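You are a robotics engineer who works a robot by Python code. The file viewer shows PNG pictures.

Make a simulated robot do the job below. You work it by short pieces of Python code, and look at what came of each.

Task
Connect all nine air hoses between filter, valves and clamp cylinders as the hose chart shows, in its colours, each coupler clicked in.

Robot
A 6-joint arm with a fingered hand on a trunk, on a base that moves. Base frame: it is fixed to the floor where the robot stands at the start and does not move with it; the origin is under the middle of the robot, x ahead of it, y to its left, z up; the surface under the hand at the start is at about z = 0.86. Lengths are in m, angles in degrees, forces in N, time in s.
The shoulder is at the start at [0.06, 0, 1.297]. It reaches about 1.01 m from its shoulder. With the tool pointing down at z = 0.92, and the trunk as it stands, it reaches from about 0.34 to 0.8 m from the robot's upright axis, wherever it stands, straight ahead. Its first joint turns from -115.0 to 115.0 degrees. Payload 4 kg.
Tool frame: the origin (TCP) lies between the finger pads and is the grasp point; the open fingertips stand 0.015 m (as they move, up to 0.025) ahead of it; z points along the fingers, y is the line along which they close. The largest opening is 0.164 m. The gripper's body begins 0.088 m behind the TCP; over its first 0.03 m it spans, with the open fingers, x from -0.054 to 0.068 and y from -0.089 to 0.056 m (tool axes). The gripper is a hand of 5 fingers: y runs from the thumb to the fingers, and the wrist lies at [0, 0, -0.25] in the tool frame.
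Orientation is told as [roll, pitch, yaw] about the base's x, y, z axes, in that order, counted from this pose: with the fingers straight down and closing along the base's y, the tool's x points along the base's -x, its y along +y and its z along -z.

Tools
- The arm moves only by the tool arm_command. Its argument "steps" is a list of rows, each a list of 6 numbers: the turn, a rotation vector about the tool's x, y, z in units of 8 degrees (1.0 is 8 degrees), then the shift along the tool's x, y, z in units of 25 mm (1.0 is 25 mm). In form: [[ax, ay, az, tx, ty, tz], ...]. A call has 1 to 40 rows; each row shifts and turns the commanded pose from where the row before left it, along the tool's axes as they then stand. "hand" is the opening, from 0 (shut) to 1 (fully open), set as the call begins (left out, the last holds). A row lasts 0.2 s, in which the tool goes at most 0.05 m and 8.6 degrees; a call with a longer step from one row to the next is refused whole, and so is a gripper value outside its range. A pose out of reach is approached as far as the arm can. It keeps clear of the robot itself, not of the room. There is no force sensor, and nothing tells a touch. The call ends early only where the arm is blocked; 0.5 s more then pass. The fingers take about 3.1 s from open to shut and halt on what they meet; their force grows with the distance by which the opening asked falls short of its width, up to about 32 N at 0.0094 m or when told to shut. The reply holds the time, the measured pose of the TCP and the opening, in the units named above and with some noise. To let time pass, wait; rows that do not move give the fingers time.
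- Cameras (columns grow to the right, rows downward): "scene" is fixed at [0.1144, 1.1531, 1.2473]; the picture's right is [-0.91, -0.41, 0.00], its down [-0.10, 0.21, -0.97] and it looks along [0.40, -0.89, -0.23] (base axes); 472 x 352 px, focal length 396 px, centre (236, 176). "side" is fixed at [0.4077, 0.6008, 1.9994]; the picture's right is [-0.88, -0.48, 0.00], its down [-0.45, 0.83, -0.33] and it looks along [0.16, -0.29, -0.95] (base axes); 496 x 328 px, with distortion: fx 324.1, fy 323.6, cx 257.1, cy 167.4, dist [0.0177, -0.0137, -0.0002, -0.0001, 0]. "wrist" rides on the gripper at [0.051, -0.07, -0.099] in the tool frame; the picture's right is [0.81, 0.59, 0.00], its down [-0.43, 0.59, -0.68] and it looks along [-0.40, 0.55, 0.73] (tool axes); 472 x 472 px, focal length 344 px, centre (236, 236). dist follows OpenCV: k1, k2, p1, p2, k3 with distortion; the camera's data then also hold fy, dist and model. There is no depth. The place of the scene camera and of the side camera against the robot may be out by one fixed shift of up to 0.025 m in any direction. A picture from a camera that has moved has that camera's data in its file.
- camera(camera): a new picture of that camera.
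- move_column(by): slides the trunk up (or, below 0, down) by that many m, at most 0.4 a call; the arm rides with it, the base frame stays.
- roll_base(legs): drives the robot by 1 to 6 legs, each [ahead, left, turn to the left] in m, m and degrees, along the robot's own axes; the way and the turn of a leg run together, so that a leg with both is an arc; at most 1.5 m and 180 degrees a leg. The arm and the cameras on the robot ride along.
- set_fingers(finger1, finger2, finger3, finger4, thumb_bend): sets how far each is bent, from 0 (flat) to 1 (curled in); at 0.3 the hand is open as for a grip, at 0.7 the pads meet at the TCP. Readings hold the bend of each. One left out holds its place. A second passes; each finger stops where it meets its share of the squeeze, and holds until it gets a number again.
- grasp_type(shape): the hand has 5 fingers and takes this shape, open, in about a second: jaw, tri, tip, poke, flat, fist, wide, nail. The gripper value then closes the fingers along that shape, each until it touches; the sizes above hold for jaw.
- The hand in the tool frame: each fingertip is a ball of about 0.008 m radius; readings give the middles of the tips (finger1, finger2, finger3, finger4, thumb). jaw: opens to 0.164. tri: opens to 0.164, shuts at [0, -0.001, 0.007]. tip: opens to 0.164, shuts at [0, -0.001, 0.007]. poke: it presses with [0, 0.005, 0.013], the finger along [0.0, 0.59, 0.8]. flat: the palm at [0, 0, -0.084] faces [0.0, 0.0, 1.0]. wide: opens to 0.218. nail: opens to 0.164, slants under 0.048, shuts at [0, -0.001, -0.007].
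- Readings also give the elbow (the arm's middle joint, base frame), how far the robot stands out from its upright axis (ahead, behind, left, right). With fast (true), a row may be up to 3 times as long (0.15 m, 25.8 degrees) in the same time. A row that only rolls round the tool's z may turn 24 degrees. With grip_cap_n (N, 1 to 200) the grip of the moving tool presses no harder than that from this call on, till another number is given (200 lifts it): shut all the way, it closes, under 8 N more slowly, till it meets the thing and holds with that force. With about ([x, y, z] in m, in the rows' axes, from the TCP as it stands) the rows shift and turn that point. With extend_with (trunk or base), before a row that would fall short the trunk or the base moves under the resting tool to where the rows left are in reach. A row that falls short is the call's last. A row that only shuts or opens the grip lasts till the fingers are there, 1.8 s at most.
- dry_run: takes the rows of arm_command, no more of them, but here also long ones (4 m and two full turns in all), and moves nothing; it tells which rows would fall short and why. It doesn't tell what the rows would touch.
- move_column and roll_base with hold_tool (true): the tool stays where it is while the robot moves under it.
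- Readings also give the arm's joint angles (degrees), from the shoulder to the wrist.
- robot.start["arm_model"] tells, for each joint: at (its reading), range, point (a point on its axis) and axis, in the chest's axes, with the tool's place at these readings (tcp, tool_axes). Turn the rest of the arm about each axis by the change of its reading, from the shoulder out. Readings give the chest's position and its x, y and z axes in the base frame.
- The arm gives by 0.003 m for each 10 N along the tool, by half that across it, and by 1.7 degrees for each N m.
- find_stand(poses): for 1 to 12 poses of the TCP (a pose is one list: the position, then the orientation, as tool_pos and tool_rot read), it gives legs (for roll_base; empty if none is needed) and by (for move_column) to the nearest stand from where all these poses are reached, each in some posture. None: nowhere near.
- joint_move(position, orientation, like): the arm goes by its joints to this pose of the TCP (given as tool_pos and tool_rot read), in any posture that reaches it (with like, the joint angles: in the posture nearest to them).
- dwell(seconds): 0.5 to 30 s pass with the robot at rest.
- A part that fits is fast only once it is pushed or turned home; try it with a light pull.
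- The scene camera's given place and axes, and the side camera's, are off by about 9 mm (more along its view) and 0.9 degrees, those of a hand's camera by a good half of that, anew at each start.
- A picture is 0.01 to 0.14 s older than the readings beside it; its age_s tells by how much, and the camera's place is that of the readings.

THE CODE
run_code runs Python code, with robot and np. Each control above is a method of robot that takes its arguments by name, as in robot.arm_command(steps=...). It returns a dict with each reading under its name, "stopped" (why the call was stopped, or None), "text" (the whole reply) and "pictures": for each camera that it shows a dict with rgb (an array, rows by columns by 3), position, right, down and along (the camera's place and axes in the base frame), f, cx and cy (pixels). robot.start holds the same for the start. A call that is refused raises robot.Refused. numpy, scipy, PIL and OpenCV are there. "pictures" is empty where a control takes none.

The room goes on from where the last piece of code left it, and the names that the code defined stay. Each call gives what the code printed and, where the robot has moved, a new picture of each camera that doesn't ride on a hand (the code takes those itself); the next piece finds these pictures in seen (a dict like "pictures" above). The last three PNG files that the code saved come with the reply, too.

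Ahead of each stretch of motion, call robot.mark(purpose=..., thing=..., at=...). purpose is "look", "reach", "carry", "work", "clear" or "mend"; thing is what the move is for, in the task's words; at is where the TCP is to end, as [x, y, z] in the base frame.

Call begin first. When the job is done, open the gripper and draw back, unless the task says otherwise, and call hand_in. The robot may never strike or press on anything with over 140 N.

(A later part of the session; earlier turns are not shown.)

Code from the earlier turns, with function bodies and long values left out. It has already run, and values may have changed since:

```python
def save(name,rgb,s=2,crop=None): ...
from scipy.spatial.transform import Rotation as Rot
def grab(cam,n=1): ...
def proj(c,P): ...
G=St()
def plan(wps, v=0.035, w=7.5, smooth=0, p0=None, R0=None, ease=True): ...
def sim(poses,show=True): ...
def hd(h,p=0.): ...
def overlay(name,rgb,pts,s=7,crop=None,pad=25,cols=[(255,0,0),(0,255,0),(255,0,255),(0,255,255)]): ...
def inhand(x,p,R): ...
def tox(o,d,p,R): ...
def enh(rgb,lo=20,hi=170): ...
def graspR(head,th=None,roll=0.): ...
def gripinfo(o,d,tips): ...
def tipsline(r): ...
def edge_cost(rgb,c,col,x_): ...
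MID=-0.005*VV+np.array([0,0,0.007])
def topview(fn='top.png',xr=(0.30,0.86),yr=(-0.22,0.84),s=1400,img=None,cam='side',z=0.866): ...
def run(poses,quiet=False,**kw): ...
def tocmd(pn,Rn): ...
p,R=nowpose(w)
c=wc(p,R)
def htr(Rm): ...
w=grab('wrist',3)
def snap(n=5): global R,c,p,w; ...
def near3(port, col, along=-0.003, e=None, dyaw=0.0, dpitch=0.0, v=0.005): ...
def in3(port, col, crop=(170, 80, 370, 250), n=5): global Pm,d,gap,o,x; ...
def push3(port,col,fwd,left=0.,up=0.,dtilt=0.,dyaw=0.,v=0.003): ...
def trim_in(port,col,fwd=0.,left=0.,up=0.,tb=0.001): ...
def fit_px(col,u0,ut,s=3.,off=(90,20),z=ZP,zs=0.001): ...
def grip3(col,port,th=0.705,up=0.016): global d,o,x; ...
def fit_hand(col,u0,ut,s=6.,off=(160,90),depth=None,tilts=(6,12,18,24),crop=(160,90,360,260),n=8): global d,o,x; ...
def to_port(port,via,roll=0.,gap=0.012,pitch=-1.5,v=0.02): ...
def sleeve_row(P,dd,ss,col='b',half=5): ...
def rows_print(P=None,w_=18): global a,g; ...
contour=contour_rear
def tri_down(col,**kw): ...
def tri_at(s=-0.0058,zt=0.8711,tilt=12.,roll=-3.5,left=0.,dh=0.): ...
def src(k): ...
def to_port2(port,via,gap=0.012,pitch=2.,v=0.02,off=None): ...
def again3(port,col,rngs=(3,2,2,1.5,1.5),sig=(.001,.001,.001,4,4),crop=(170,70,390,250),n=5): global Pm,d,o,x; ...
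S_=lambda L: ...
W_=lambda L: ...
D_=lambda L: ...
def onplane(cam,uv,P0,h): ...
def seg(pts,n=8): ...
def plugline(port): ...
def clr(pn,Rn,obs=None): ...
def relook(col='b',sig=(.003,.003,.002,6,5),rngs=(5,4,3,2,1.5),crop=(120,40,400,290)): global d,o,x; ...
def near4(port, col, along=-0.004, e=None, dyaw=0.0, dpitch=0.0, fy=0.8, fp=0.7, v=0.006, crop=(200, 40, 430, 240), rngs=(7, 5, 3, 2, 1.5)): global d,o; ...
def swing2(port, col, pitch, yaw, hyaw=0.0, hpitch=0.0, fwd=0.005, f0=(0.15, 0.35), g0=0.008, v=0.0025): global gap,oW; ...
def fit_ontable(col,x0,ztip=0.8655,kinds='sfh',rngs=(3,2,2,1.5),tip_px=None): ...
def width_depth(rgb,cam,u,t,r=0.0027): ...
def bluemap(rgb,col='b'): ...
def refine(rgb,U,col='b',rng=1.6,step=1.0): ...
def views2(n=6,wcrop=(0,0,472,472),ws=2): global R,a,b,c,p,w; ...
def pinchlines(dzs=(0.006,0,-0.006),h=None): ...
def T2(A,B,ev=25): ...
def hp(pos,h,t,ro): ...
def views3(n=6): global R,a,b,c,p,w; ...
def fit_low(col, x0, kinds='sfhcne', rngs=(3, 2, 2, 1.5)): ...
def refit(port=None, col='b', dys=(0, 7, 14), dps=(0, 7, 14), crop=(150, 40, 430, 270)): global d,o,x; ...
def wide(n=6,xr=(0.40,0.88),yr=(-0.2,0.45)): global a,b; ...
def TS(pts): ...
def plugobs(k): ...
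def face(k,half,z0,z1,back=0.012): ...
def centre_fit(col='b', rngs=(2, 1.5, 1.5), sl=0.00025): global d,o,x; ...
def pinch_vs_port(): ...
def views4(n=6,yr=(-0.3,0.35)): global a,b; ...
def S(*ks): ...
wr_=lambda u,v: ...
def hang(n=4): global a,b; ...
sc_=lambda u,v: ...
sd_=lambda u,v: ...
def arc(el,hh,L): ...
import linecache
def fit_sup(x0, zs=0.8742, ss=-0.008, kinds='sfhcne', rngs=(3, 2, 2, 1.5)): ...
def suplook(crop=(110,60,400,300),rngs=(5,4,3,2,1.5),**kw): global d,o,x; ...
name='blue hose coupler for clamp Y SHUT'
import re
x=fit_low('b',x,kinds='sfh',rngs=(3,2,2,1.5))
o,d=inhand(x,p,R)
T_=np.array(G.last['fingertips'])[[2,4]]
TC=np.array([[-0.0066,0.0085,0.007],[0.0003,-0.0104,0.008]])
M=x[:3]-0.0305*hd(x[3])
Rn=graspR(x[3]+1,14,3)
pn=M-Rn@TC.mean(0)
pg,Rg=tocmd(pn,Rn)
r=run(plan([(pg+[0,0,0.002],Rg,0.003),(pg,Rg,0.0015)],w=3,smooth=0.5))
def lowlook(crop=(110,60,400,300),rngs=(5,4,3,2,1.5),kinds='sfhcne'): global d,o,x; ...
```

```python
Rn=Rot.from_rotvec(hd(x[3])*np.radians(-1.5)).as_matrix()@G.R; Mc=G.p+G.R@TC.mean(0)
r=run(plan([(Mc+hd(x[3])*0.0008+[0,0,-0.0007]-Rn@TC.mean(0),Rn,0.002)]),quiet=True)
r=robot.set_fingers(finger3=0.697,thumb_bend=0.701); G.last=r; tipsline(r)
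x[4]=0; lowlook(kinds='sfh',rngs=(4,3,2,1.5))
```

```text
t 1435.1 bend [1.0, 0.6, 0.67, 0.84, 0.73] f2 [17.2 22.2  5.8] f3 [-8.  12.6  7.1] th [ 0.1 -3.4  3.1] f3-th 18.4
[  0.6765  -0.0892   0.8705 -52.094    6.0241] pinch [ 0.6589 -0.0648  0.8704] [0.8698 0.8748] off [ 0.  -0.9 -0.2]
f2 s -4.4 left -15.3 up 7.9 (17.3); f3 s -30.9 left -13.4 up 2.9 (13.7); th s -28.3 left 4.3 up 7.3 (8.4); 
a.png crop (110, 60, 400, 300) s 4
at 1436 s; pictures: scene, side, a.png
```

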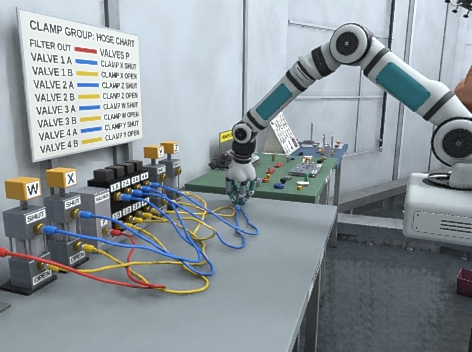

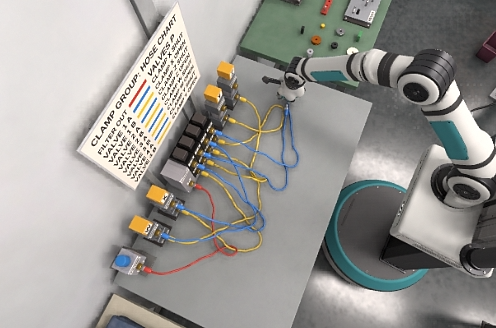

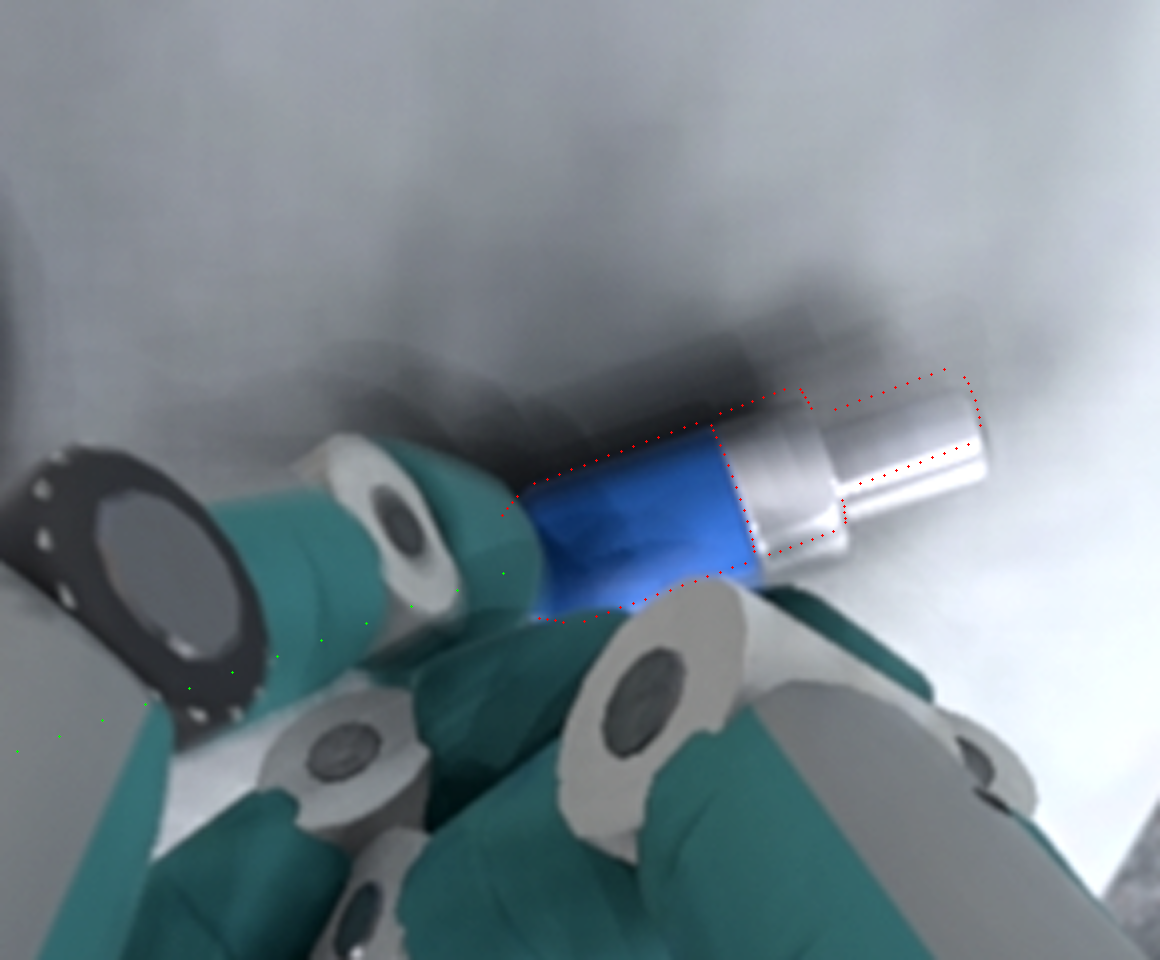

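```python
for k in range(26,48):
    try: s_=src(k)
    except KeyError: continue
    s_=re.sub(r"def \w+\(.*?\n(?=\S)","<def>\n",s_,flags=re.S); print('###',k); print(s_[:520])
r=robot.camera(camera='wrist'); print(r.keys()); tipsline(r) if 'fingertips' in r else None
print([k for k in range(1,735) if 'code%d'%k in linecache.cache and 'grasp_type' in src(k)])
```

```text
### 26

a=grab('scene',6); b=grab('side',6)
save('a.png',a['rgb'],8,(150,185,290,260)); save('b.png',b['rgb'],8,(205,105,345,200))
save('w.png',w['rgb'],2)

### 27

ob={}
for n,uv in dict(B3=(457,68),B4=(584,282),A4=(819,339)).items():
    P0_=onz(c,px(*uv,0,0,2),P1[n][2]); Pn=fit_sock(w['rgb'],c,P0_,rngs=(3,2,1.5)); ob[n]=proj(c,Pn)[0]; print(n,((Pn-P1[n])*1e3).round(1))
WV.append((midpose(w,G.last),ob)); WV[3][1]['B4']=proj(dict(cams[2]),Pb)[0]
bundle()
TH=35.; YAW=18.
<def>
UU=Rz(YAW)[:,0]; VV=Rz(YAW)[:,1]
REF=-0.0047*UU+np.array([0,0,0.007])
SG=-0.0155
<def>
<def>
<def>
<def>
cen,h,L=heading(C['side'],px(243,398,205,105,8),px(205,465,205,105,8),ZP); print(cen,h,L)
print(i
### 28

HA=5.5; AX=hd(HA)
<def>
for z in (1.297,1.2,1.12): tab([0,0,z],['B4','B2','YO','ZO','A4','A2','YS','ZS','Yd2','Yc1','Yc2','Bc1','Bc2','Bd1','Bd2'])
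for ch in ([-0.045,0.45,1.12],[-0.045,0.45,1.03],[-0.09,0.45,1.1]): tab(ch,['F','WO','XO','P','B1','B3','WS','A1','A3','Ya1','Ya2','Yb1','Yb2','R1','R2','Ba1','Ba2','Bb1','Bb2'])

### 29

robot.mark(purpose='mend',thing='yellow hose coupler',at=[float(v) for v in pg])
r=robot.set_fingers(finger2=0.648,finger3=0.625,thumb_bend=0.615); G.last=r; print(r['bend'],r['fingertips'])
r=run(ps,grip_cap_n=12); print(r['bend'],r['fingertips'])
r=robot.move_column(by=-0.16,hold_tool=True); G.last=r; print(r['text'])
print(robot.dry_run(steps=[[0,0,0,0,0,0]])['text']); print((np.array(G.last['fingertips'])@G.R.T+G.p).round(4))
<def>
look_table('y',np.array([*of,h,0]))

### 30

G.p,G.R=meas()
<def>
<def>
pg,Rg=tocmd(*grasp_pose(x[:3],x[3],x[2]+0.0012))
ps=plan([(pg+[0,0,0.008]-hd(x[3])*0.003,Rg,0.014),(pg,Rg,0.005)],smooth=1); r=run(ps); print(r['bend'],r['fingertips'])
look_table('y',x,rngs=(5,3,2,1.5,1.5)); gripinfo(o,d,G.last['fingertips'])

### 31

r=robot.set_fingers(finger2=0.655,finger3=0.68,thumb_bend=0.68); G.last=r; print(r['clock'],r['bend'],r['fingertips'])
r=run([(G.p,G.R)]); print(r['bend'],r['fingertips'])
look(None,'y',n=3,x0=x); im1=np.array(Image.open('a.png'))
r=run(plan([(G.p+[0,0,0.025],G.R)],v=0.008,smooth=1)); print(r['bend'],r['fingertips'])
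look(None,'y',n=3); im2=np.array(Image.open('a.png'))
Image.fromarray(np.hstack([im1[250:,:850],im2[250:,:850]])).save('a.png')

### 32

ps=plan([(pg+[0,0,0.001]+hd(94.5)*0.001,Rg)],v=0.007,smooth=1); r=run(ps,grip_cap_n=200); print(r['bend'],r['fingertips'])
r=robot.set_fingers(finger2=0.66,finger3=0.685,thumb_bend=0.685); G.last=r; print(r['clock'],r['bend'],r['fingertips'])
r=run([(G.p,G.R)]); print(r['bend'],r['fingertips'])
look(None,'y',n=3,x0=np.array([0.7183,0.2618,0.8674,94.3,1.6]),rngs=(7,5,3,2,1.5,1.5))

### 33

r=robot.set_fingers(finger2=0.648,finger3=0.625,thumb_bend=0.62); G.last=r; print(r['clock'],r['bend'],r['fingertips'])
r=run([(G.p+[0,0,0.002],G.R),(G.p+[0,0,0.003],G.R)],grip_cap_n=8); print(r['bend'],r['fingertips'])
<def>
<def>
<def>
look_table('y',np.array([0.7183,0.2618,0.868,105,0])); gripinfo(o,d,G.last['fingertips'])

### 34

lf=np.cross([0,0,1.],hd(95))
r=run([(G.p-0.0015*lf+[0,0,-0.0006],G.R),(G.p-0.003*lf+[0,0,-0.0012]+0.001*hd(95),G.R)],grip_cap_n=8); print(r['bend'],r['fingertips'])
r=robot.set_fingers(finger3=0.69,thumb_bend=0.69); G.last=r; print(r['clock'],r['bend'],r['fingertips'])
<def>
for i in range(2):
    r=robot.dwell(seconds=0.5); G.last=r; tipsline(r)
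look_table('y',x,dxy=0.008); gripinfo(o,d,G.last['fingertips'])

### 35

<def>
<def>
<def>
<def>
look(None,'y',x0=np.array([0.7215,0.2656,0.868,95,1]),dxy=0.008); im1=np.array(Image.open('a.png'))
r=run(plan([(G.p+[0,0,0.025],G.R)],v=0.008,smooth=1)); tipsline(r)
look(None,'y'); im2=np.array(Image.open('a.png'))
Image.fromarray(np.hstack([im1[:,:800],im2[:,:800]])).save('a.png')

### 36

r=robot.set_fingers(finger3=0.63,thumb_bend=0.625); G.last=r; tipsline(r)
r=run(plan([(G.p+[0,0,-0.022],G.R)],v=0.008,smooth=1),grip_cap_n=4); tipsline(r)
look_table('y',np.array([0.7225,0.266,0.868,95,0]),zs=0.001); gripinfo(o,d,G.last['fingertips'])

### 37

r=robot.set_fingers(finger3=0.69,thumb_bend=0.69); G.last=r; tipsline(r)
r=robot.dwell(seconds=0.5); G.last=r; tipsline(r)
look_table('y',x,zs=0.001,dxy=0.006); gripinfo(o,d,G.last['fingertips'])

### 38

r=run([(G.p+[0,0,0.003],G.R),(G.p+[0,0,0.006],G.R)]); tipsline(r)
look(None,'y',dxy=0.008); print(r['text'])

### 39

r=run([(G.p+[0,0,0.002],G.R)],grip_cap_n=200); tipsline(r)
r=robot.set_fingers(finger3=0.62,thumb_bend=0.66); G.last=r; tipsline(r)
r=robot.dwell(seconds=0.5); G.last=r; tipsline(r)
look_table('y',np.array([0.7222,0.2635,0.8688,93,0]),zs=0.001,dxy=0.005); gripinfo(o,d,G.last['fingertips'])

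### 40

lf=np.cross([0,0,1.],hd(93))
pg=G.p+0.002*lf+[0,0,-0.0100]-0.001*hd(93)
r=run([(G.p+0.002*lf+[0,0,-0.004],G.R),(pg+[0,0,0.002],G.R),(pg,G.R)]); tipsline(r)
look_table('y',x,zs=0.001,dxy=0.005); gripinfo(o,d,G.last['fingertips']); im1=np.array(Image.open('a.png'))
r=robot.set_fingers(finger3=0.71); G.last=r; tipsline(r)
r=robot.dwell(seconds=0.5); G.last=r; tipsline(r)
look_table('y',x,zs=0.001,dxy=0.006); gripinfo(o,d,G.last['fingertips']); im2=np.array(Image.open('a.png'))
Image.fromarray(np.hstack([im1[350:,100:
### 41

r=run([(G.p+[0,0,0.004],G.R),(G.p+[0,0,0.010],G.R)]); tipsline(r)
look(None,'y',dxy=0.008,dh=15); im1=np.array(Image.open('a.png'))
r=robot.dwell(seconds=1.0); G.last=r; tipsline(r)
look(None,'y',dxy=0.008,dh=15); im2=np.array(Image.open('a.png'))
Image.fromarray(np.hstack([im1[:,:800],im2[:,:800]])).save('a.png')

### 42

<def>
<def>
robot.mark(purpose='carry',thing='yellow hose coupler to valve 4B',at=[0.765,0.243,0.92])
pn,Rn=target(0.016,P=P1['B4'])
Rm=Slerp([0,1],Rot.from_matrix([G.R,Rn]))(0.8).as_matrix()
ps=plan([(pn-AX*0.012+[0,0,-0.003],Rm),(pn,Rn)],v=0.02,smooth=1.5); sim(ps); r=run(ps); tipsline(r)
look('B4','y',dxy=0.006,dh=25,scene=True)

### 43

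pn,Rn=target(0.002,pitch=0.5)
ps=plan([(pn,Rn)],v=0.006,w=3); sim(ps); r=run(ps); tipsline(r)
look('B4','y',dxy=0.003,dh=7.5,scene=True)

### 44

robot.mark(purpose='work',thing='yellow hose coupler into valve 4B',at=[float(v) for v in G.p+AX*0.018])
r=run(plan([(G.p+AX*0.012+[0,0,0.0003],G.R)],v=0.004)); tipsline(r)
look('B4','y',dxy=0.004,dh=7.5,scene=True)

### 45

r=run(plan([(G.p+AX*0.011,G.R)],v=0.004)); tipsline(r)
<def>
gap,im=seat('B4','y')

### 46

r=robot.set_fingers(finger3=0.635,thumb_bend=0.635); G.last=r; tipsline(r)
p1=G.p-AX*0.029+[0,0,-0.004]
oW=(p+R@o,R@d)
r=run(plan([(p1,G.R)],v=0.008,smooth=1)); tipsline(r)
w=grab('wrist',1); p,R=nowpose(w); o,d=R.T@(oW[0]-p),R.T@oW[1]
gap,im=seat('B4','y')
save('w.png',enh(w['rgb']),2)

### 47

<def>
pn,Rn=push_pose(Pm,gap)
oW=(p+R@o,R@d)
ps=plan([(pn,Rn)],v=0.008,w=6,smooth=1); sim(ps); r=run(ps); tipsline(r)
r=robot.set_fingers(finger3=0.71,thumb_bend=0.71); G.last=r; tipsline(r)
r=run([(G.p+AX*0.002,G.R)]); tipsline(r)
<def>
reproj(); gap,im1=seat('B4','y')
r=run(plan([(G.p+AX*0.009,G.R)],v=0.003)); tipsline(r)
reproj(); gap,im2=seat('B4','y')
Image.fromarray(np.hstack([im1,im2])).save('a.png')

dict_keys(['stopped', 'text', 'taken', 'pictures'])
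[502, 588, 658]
at 1436 s; pictures: none, as the robot has not moved
```

```python
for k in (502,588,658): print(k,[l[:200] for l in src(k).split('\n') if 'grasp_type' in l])
snap(4); save('a.png',enh(w['rgb'],5,170),4,(110,60,400,300))
res=[]
for dy in (0,-8):
  for dp in (0,10,20):
    x0=x.copy(); x0[3]+=dy; x0[4]=dp; x0[2]=0.869+0.019*np.sin(np.radians(dp)); y=fit_low('b',x0,rngs=(7,5,4,3,2,1.5)); res.append((edge_cost(w['rgb'],c,'b',y),y))
res.sort(key=lambda a_:a_[0]); print([(round(a_[0]),a_[1].round(4).tolist()) for a_ in res[:4]])
a=grab('scene',16); save('b.png',a['rgb'],22,(212,180,262,225))
```

```text
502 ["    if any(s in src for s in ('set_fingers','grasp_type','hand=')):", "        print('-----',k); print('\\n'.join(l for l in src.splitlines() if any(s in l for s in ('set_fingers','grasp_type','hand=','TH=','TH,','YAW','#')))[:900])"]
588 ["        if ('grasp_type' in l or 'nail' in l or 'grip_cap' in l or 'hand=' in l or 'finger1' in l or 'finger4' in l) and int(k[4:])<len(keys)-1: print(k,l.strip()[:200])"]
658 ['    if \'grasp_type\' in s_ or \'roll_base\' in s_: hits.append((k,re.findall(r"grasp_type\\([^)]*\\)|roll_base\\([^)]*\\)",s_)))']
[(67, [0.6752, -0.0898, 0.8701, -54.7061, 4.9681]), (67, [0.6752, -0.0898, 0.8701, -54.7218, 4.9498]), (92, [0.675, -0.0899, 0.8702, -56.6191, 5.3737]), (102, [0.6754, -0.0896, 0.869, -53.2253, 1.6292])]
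at 1436 s; pictures: a.png, b.png
```

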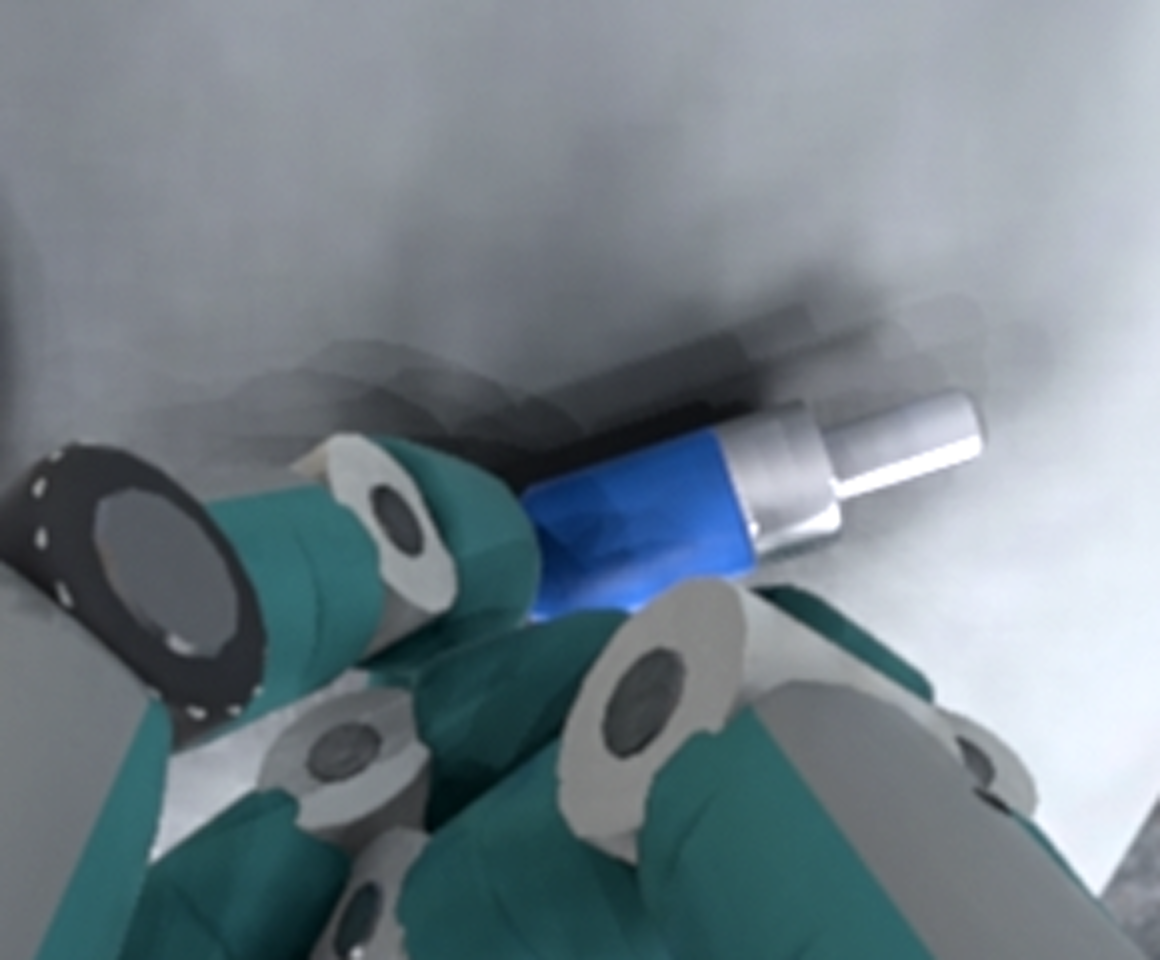

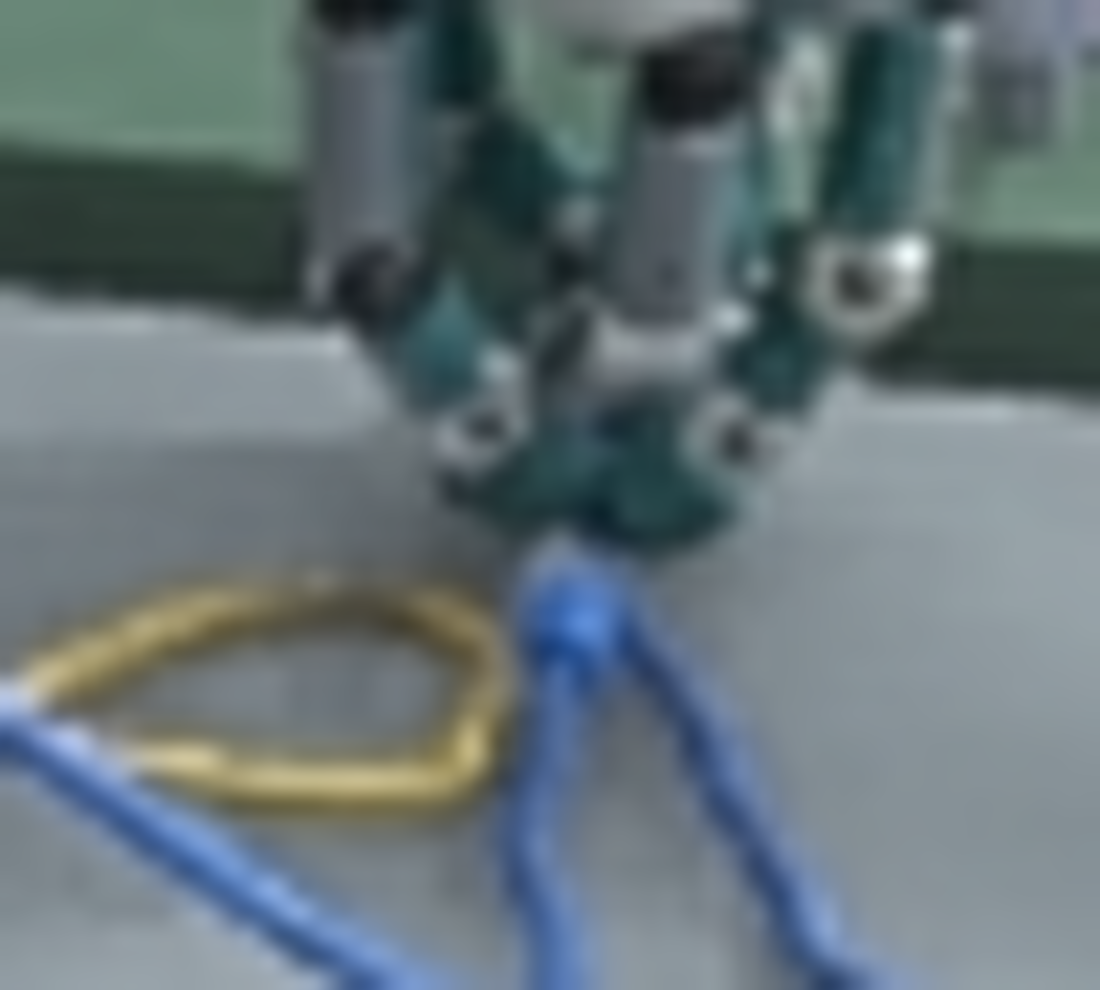

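```python
x=res[0][1].copy()
r=robot.set_fingers(finger3=0.665,thumb_bend=0.658); G.last=r; tipsline(r)
r=run(plan([(G.p+[0,0,0.0018],G.R,0.002)]),grip_cap_n=8); tipsline(r)
x[4]=0; x[2]=0.8688; x[3]=-53; lowlook(rngs=(5,4,3,2,1.5))
```

```text
t 1436.8 bend [1.0, 0.6, 0.67, 0.84, 0.65] f2 [17.2 22.2  5.8] f3 [-9.   9.2  7.7] th [ -0.1 -18.3   5.7] f3-th 29.0
t 1437.5 stopped None pos [0.6597, -0.0664, 0.8792] err mm [ 0.4 -1.2 -0.8] deg [ 0.4 -0.2  0. ] q [8.3, 43.7, 0.0, 88.6, -14.1, 37.5, 127.7]
t 1437.5 bend [1.0, 0.6, 0.68, 0.84, 0.65] f2 [17.2 22.2  5.8] f3 [-7.2 10.   7.1] th [  0.  -16.8   5.6] f3-th 27.8
[  0.677   -0.0887   0.8691 -55.35     1.5228] pinch [ 0.6588 -0.0646  0.8715] [0.8709 0.8728] off [ 0.  -0.7 -1. ]
f2 s -4.0 left -16.2 up 10.1 (19.1); f3 s -30.2 left -13.1 up 3.1 (13.4); th s -32.9 left 14.6 up 4.2 (15.2); 
a.png crop (110, 60, 400, 300) s 4
at 1438 s; pictures: scene, side, a.png
```

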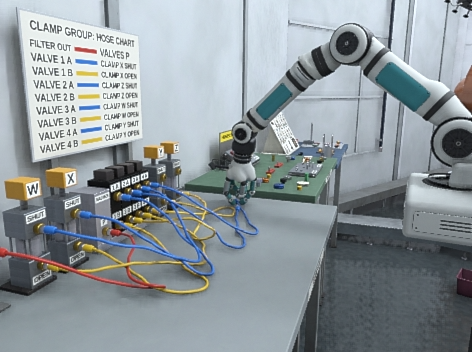

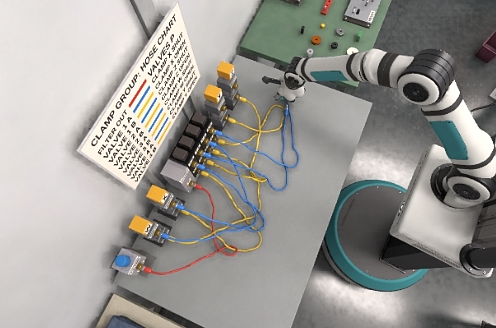

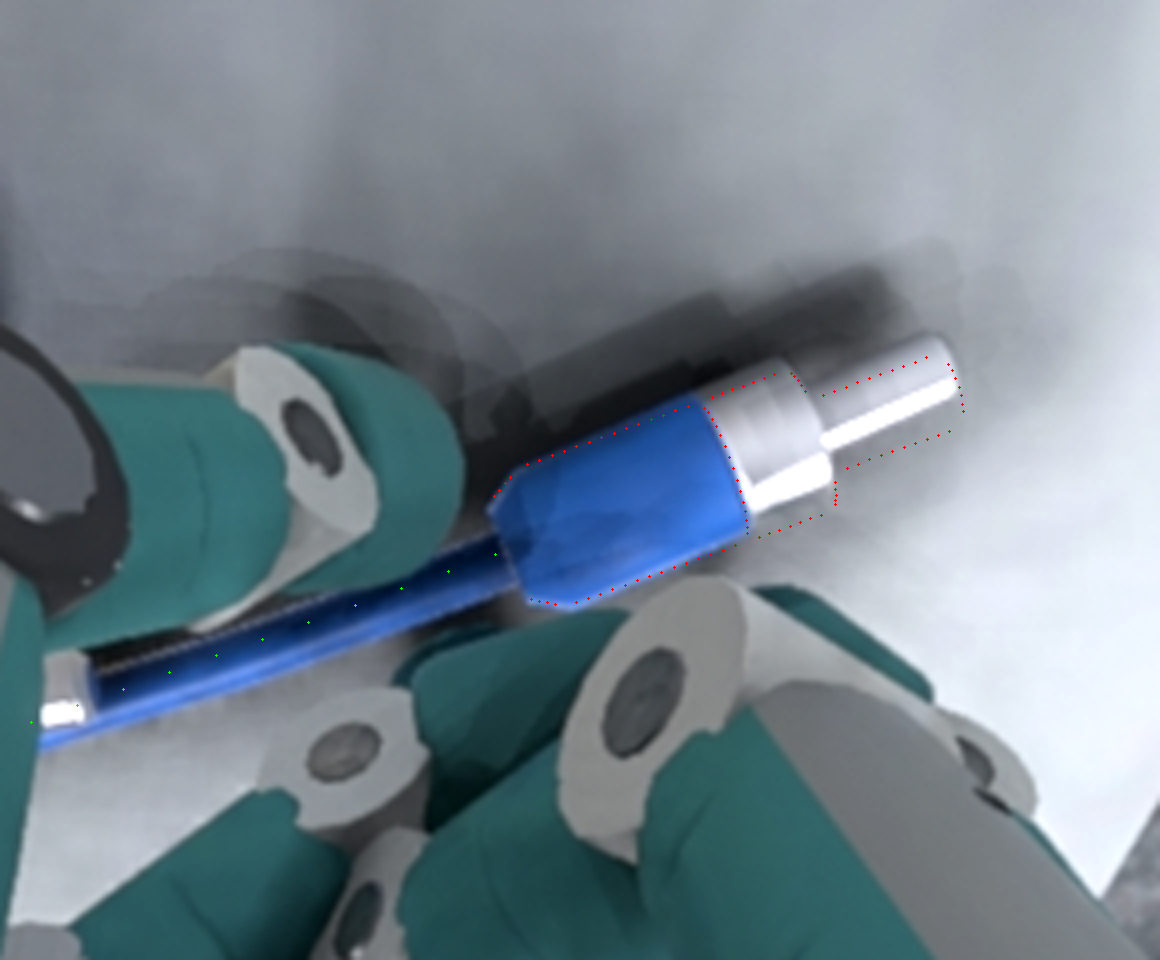

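```python
r=robot.set_fingers(finger3=0.712,thumb_bend=0.707); G.last=r; tipsline(r)
x[3]=-52; x[4]=0; lowlook(rngs=(6,5,4,3,2,1.5)); save('b.png',enh(w['rgb'],5,170),4,(110,60,400,300))
robot.mark(purpose='carry',thing=name,at=[0.668,0.011,0.882]); rt=hd(x[3]-90)
r=run(plan([(G.p+rt*0.002+[0,0,0.005],G.R,0.003),(G.p+rt*0.004+[0,0,0.011],G.R,0.004)],smooth=0.5)); tipsline(r)
snap(); x=tox(o,d,p,R); x[4]-=5; x[2]-=0.002; relook(rngs=(7,5,4,3,2,1.5),crop=(110,60,400,300))
```

```text
t 1438.7 bend [1.0, 0.6, 0.7, 0.84, 0.7] f2 [17.2 22.2  5.8] f3 [-4.5  7.4  6.2] th [-0.6 -8.9  5.7] f3-th 16.8
[  0.6766  -0.0894   0.869  -52.5742  -2.239 ] pinch [ 0.6588 -0.0646  0.8716] [0.8724 0.8731] off [ 0.  -0.7 -0.9]
f2 s -5.8 left -15.2 up 9.9 (18.2); f3 s -29.8 left -7.6 up 2.5 (8.0); th s -31.1 left 9.1 up 2.6 (9.5); 
a.png crop (110, 60, 400, 300) s 4
t 1439.9 stopped None pos [0.6563, -0.0682, 0.8897] err mm [ 0.2 -0.6 -1.3] deg [ 0.5 -0.3  0. ] q [8.6, 42.2, 0.0, 89.4, -13.9, 38.1, 127.2]
t 1439.9 bend [1.0, 0.6, 0.7, 0.84, 0.7] f2 [17.2 22.2  5.8] f3 [-5.4  7.3  7.3] th [-0.6 -8.9  5.7] f3-th 17.0
fit [ 0.6701 -0.0929  0.8736] [-59.  -12.1] {'s': (27, -0.03), 'f': (15, 0.03), 'h': (3, -0.23), 'c': (14, 0.11), 'n': (14, -0.12), 'e': (5, -0.07), 't': (7, 0.0)} sd [0.15 0.26 0.43 0.27 0.37]
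[[-6.4, -12.8, 14.3], [-29.9, -7.9, 1.6], [-32.8, 8.8, 3.0]] [-0.3 -0.4 -1.6]
f2 s -6.4 left -12.6 up 14.4 (19.2); f3 s -29.9 left -7.9 up 1.7 (8.1); th s -32.8 left 8.8 up 2.9 (9.3); 
a.png crop (110, 60, 400, 300) s 4
at 1440 s; pictures: scene, side, b.png, a.png
```

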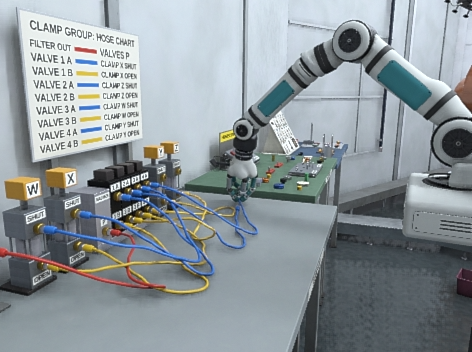

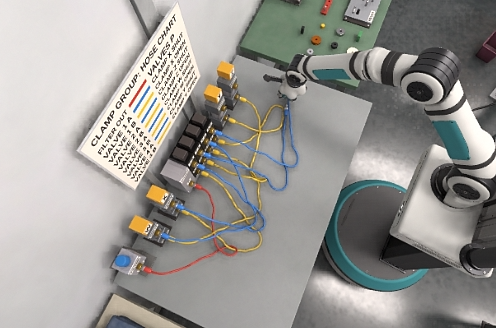

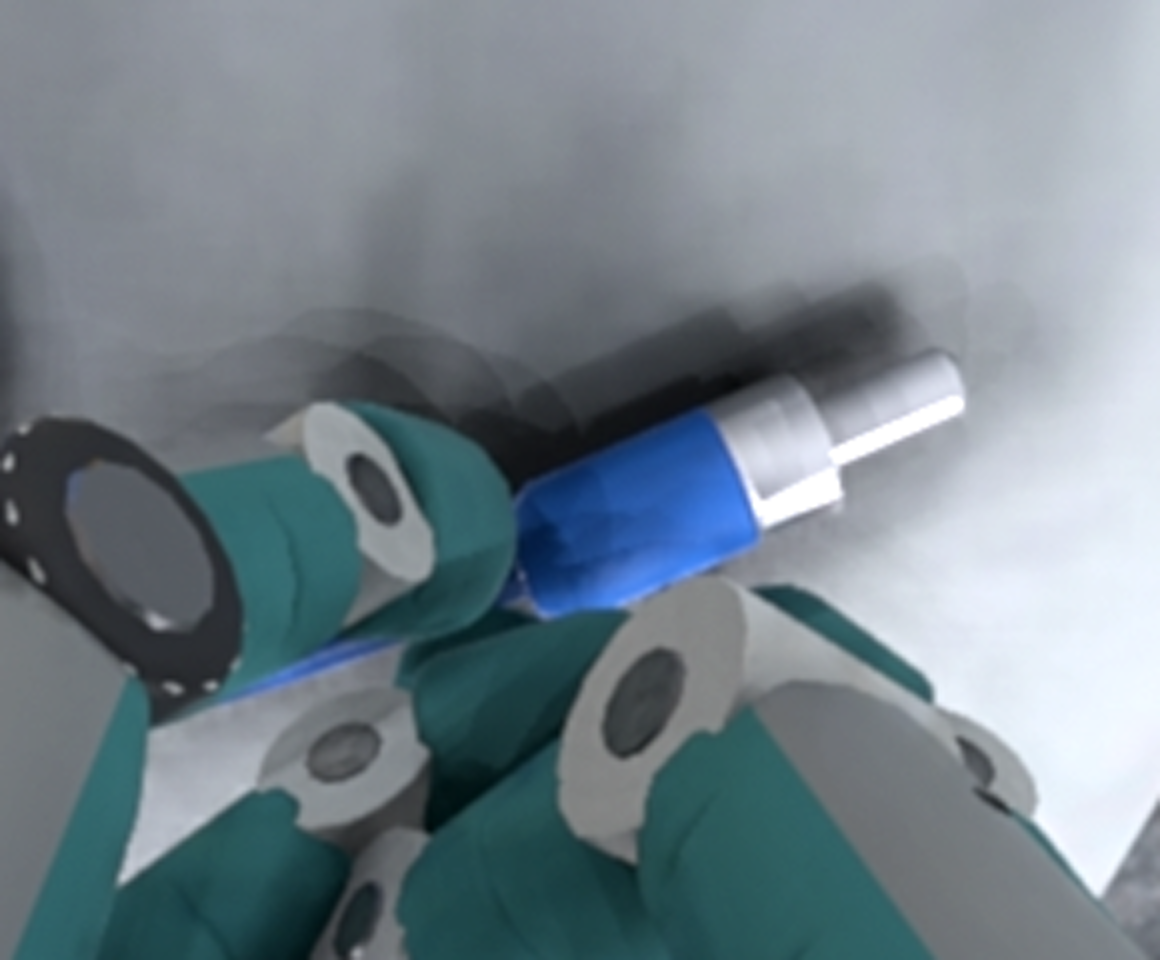

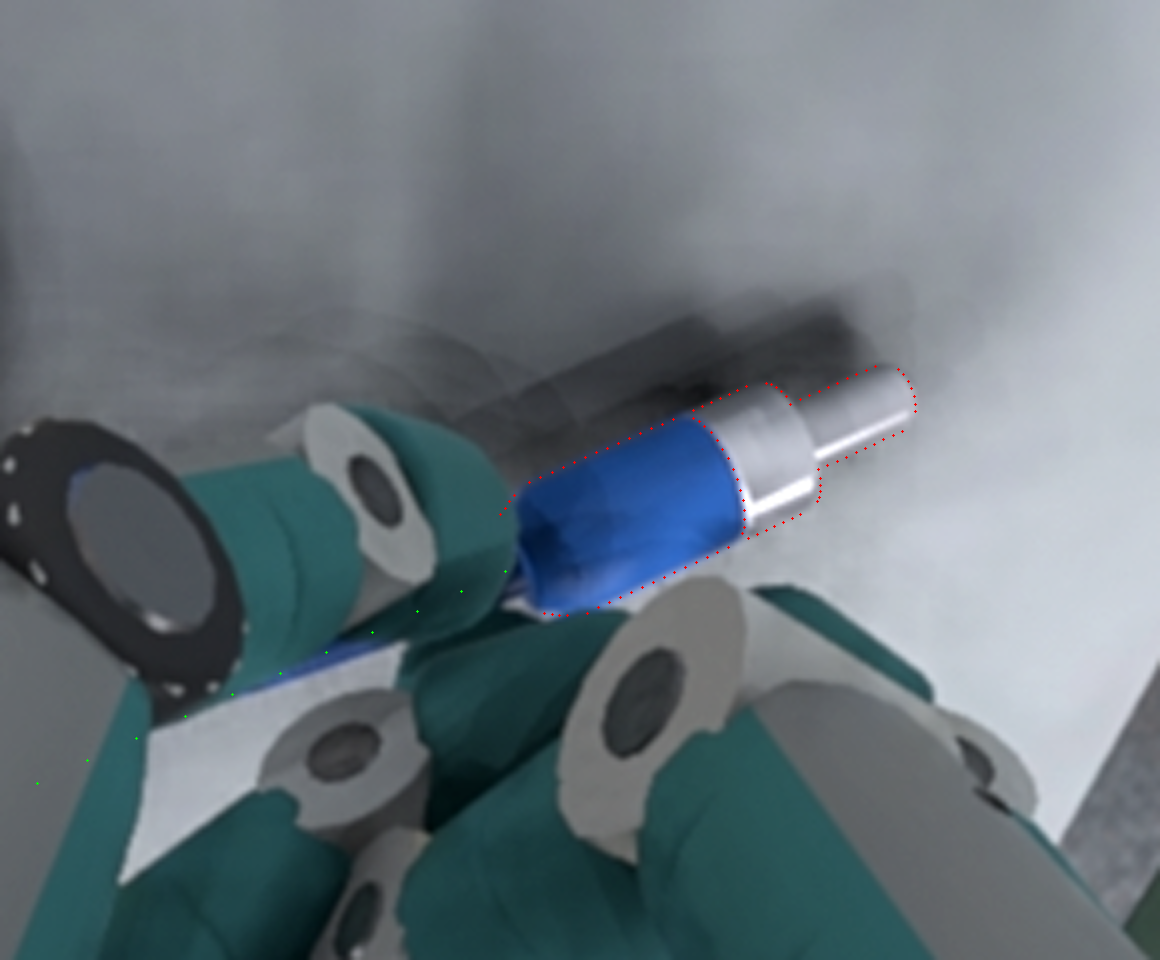

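```python
print(htr(R).round(1))
ps=plan([(*hp((0.654,-0.064,0.897),-53,16,2),0.008),hp((0.652,-0.035,0.902),-50,17,2),hp((0.660,0.008,0.900),-45,18,2),hp((0.668,0.012,0.896),-43,18,2)+(0.008,)],v=0.014,w=4,smooth=1.3); Q,e=sim(ps)
r=run(ps); tipsline(r); refit(dys=(-7,0,7),dps=(-6,0,6),crop=(110,20,430,290)); print(x.round(4))
a=grab('scene',10); save('b.png',a['rgb'],10,(175,150,295,260)); b=grab('side',8); topview('top.png',xr=(0.40,0.80),yr=(-0.15,0.35),s=2500,img=b['rgb'],z=0.87)
```

```text
[-53.2  13.9   1.8]
rows 10 min [  0.  38.   0.  89. -20.  35. 129.] max [  8.  42.   0.  94. -15.  38. 132.] end [  0.  40.   0.  93. -19.  35. 130.] err 0.0 maxstep 1.4
t 1442.3 stopped None pos [0.6689, 0.0104, 0.9024] err mm [ 0.6 -0.8 -1.2] deg [ 0.4 -0.2 -0. ] q [1.0, 39.4, 0.0, 93.0, -18.3, 33.8, 128.4]
t 1442.3 bend [1.0, 0.6, 0.7, 0.84, 0.7] f2 [17.2 22.2  5.8] f3 [-5.4  7.3  7.3] th [-0.6 -8.9  5.7] f3-th 17.0
[(49, -48, -8), (50, -48, -7), (50, -48, -8), (51, -48, -8), (51, -48, -8)]
fit [ 0.6882 -0.0135  0.887 ] [-47.6  -7.4] {'s': (27, -0.05), 'f': (15, -0.05), 'h': (5, 0.04), 'c': (14, -0.11), 'n': (18, -0.03), 'e': (9, 0.3), 't': (6, -0.24)} sd [0.07 0.25 0.35 0.3  0.46]
inhand [21.4 11.9 23.6] tilt 25.0 yaw -23.5 cost 46.4 tips [[-7.3, -12.3, 15.4], [-30.8, -6.7, 3.1], [-33.4, 10.0, 5.0]]
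a.png crop (110, 20, 430, 290) s 6
f2 s -7.3 left -11.8 up 15.8 (19.7); f3 s -30.8 left -6.6 up 3.4 (7.4); th s -33.4 left 10.1 up 4.6 (11.1); 
[  0.6882  -0.0135   0.887  -47.6073  -7.3744]
at 1442 s; pictures: scene, side, a.png, b.png, top.png
```

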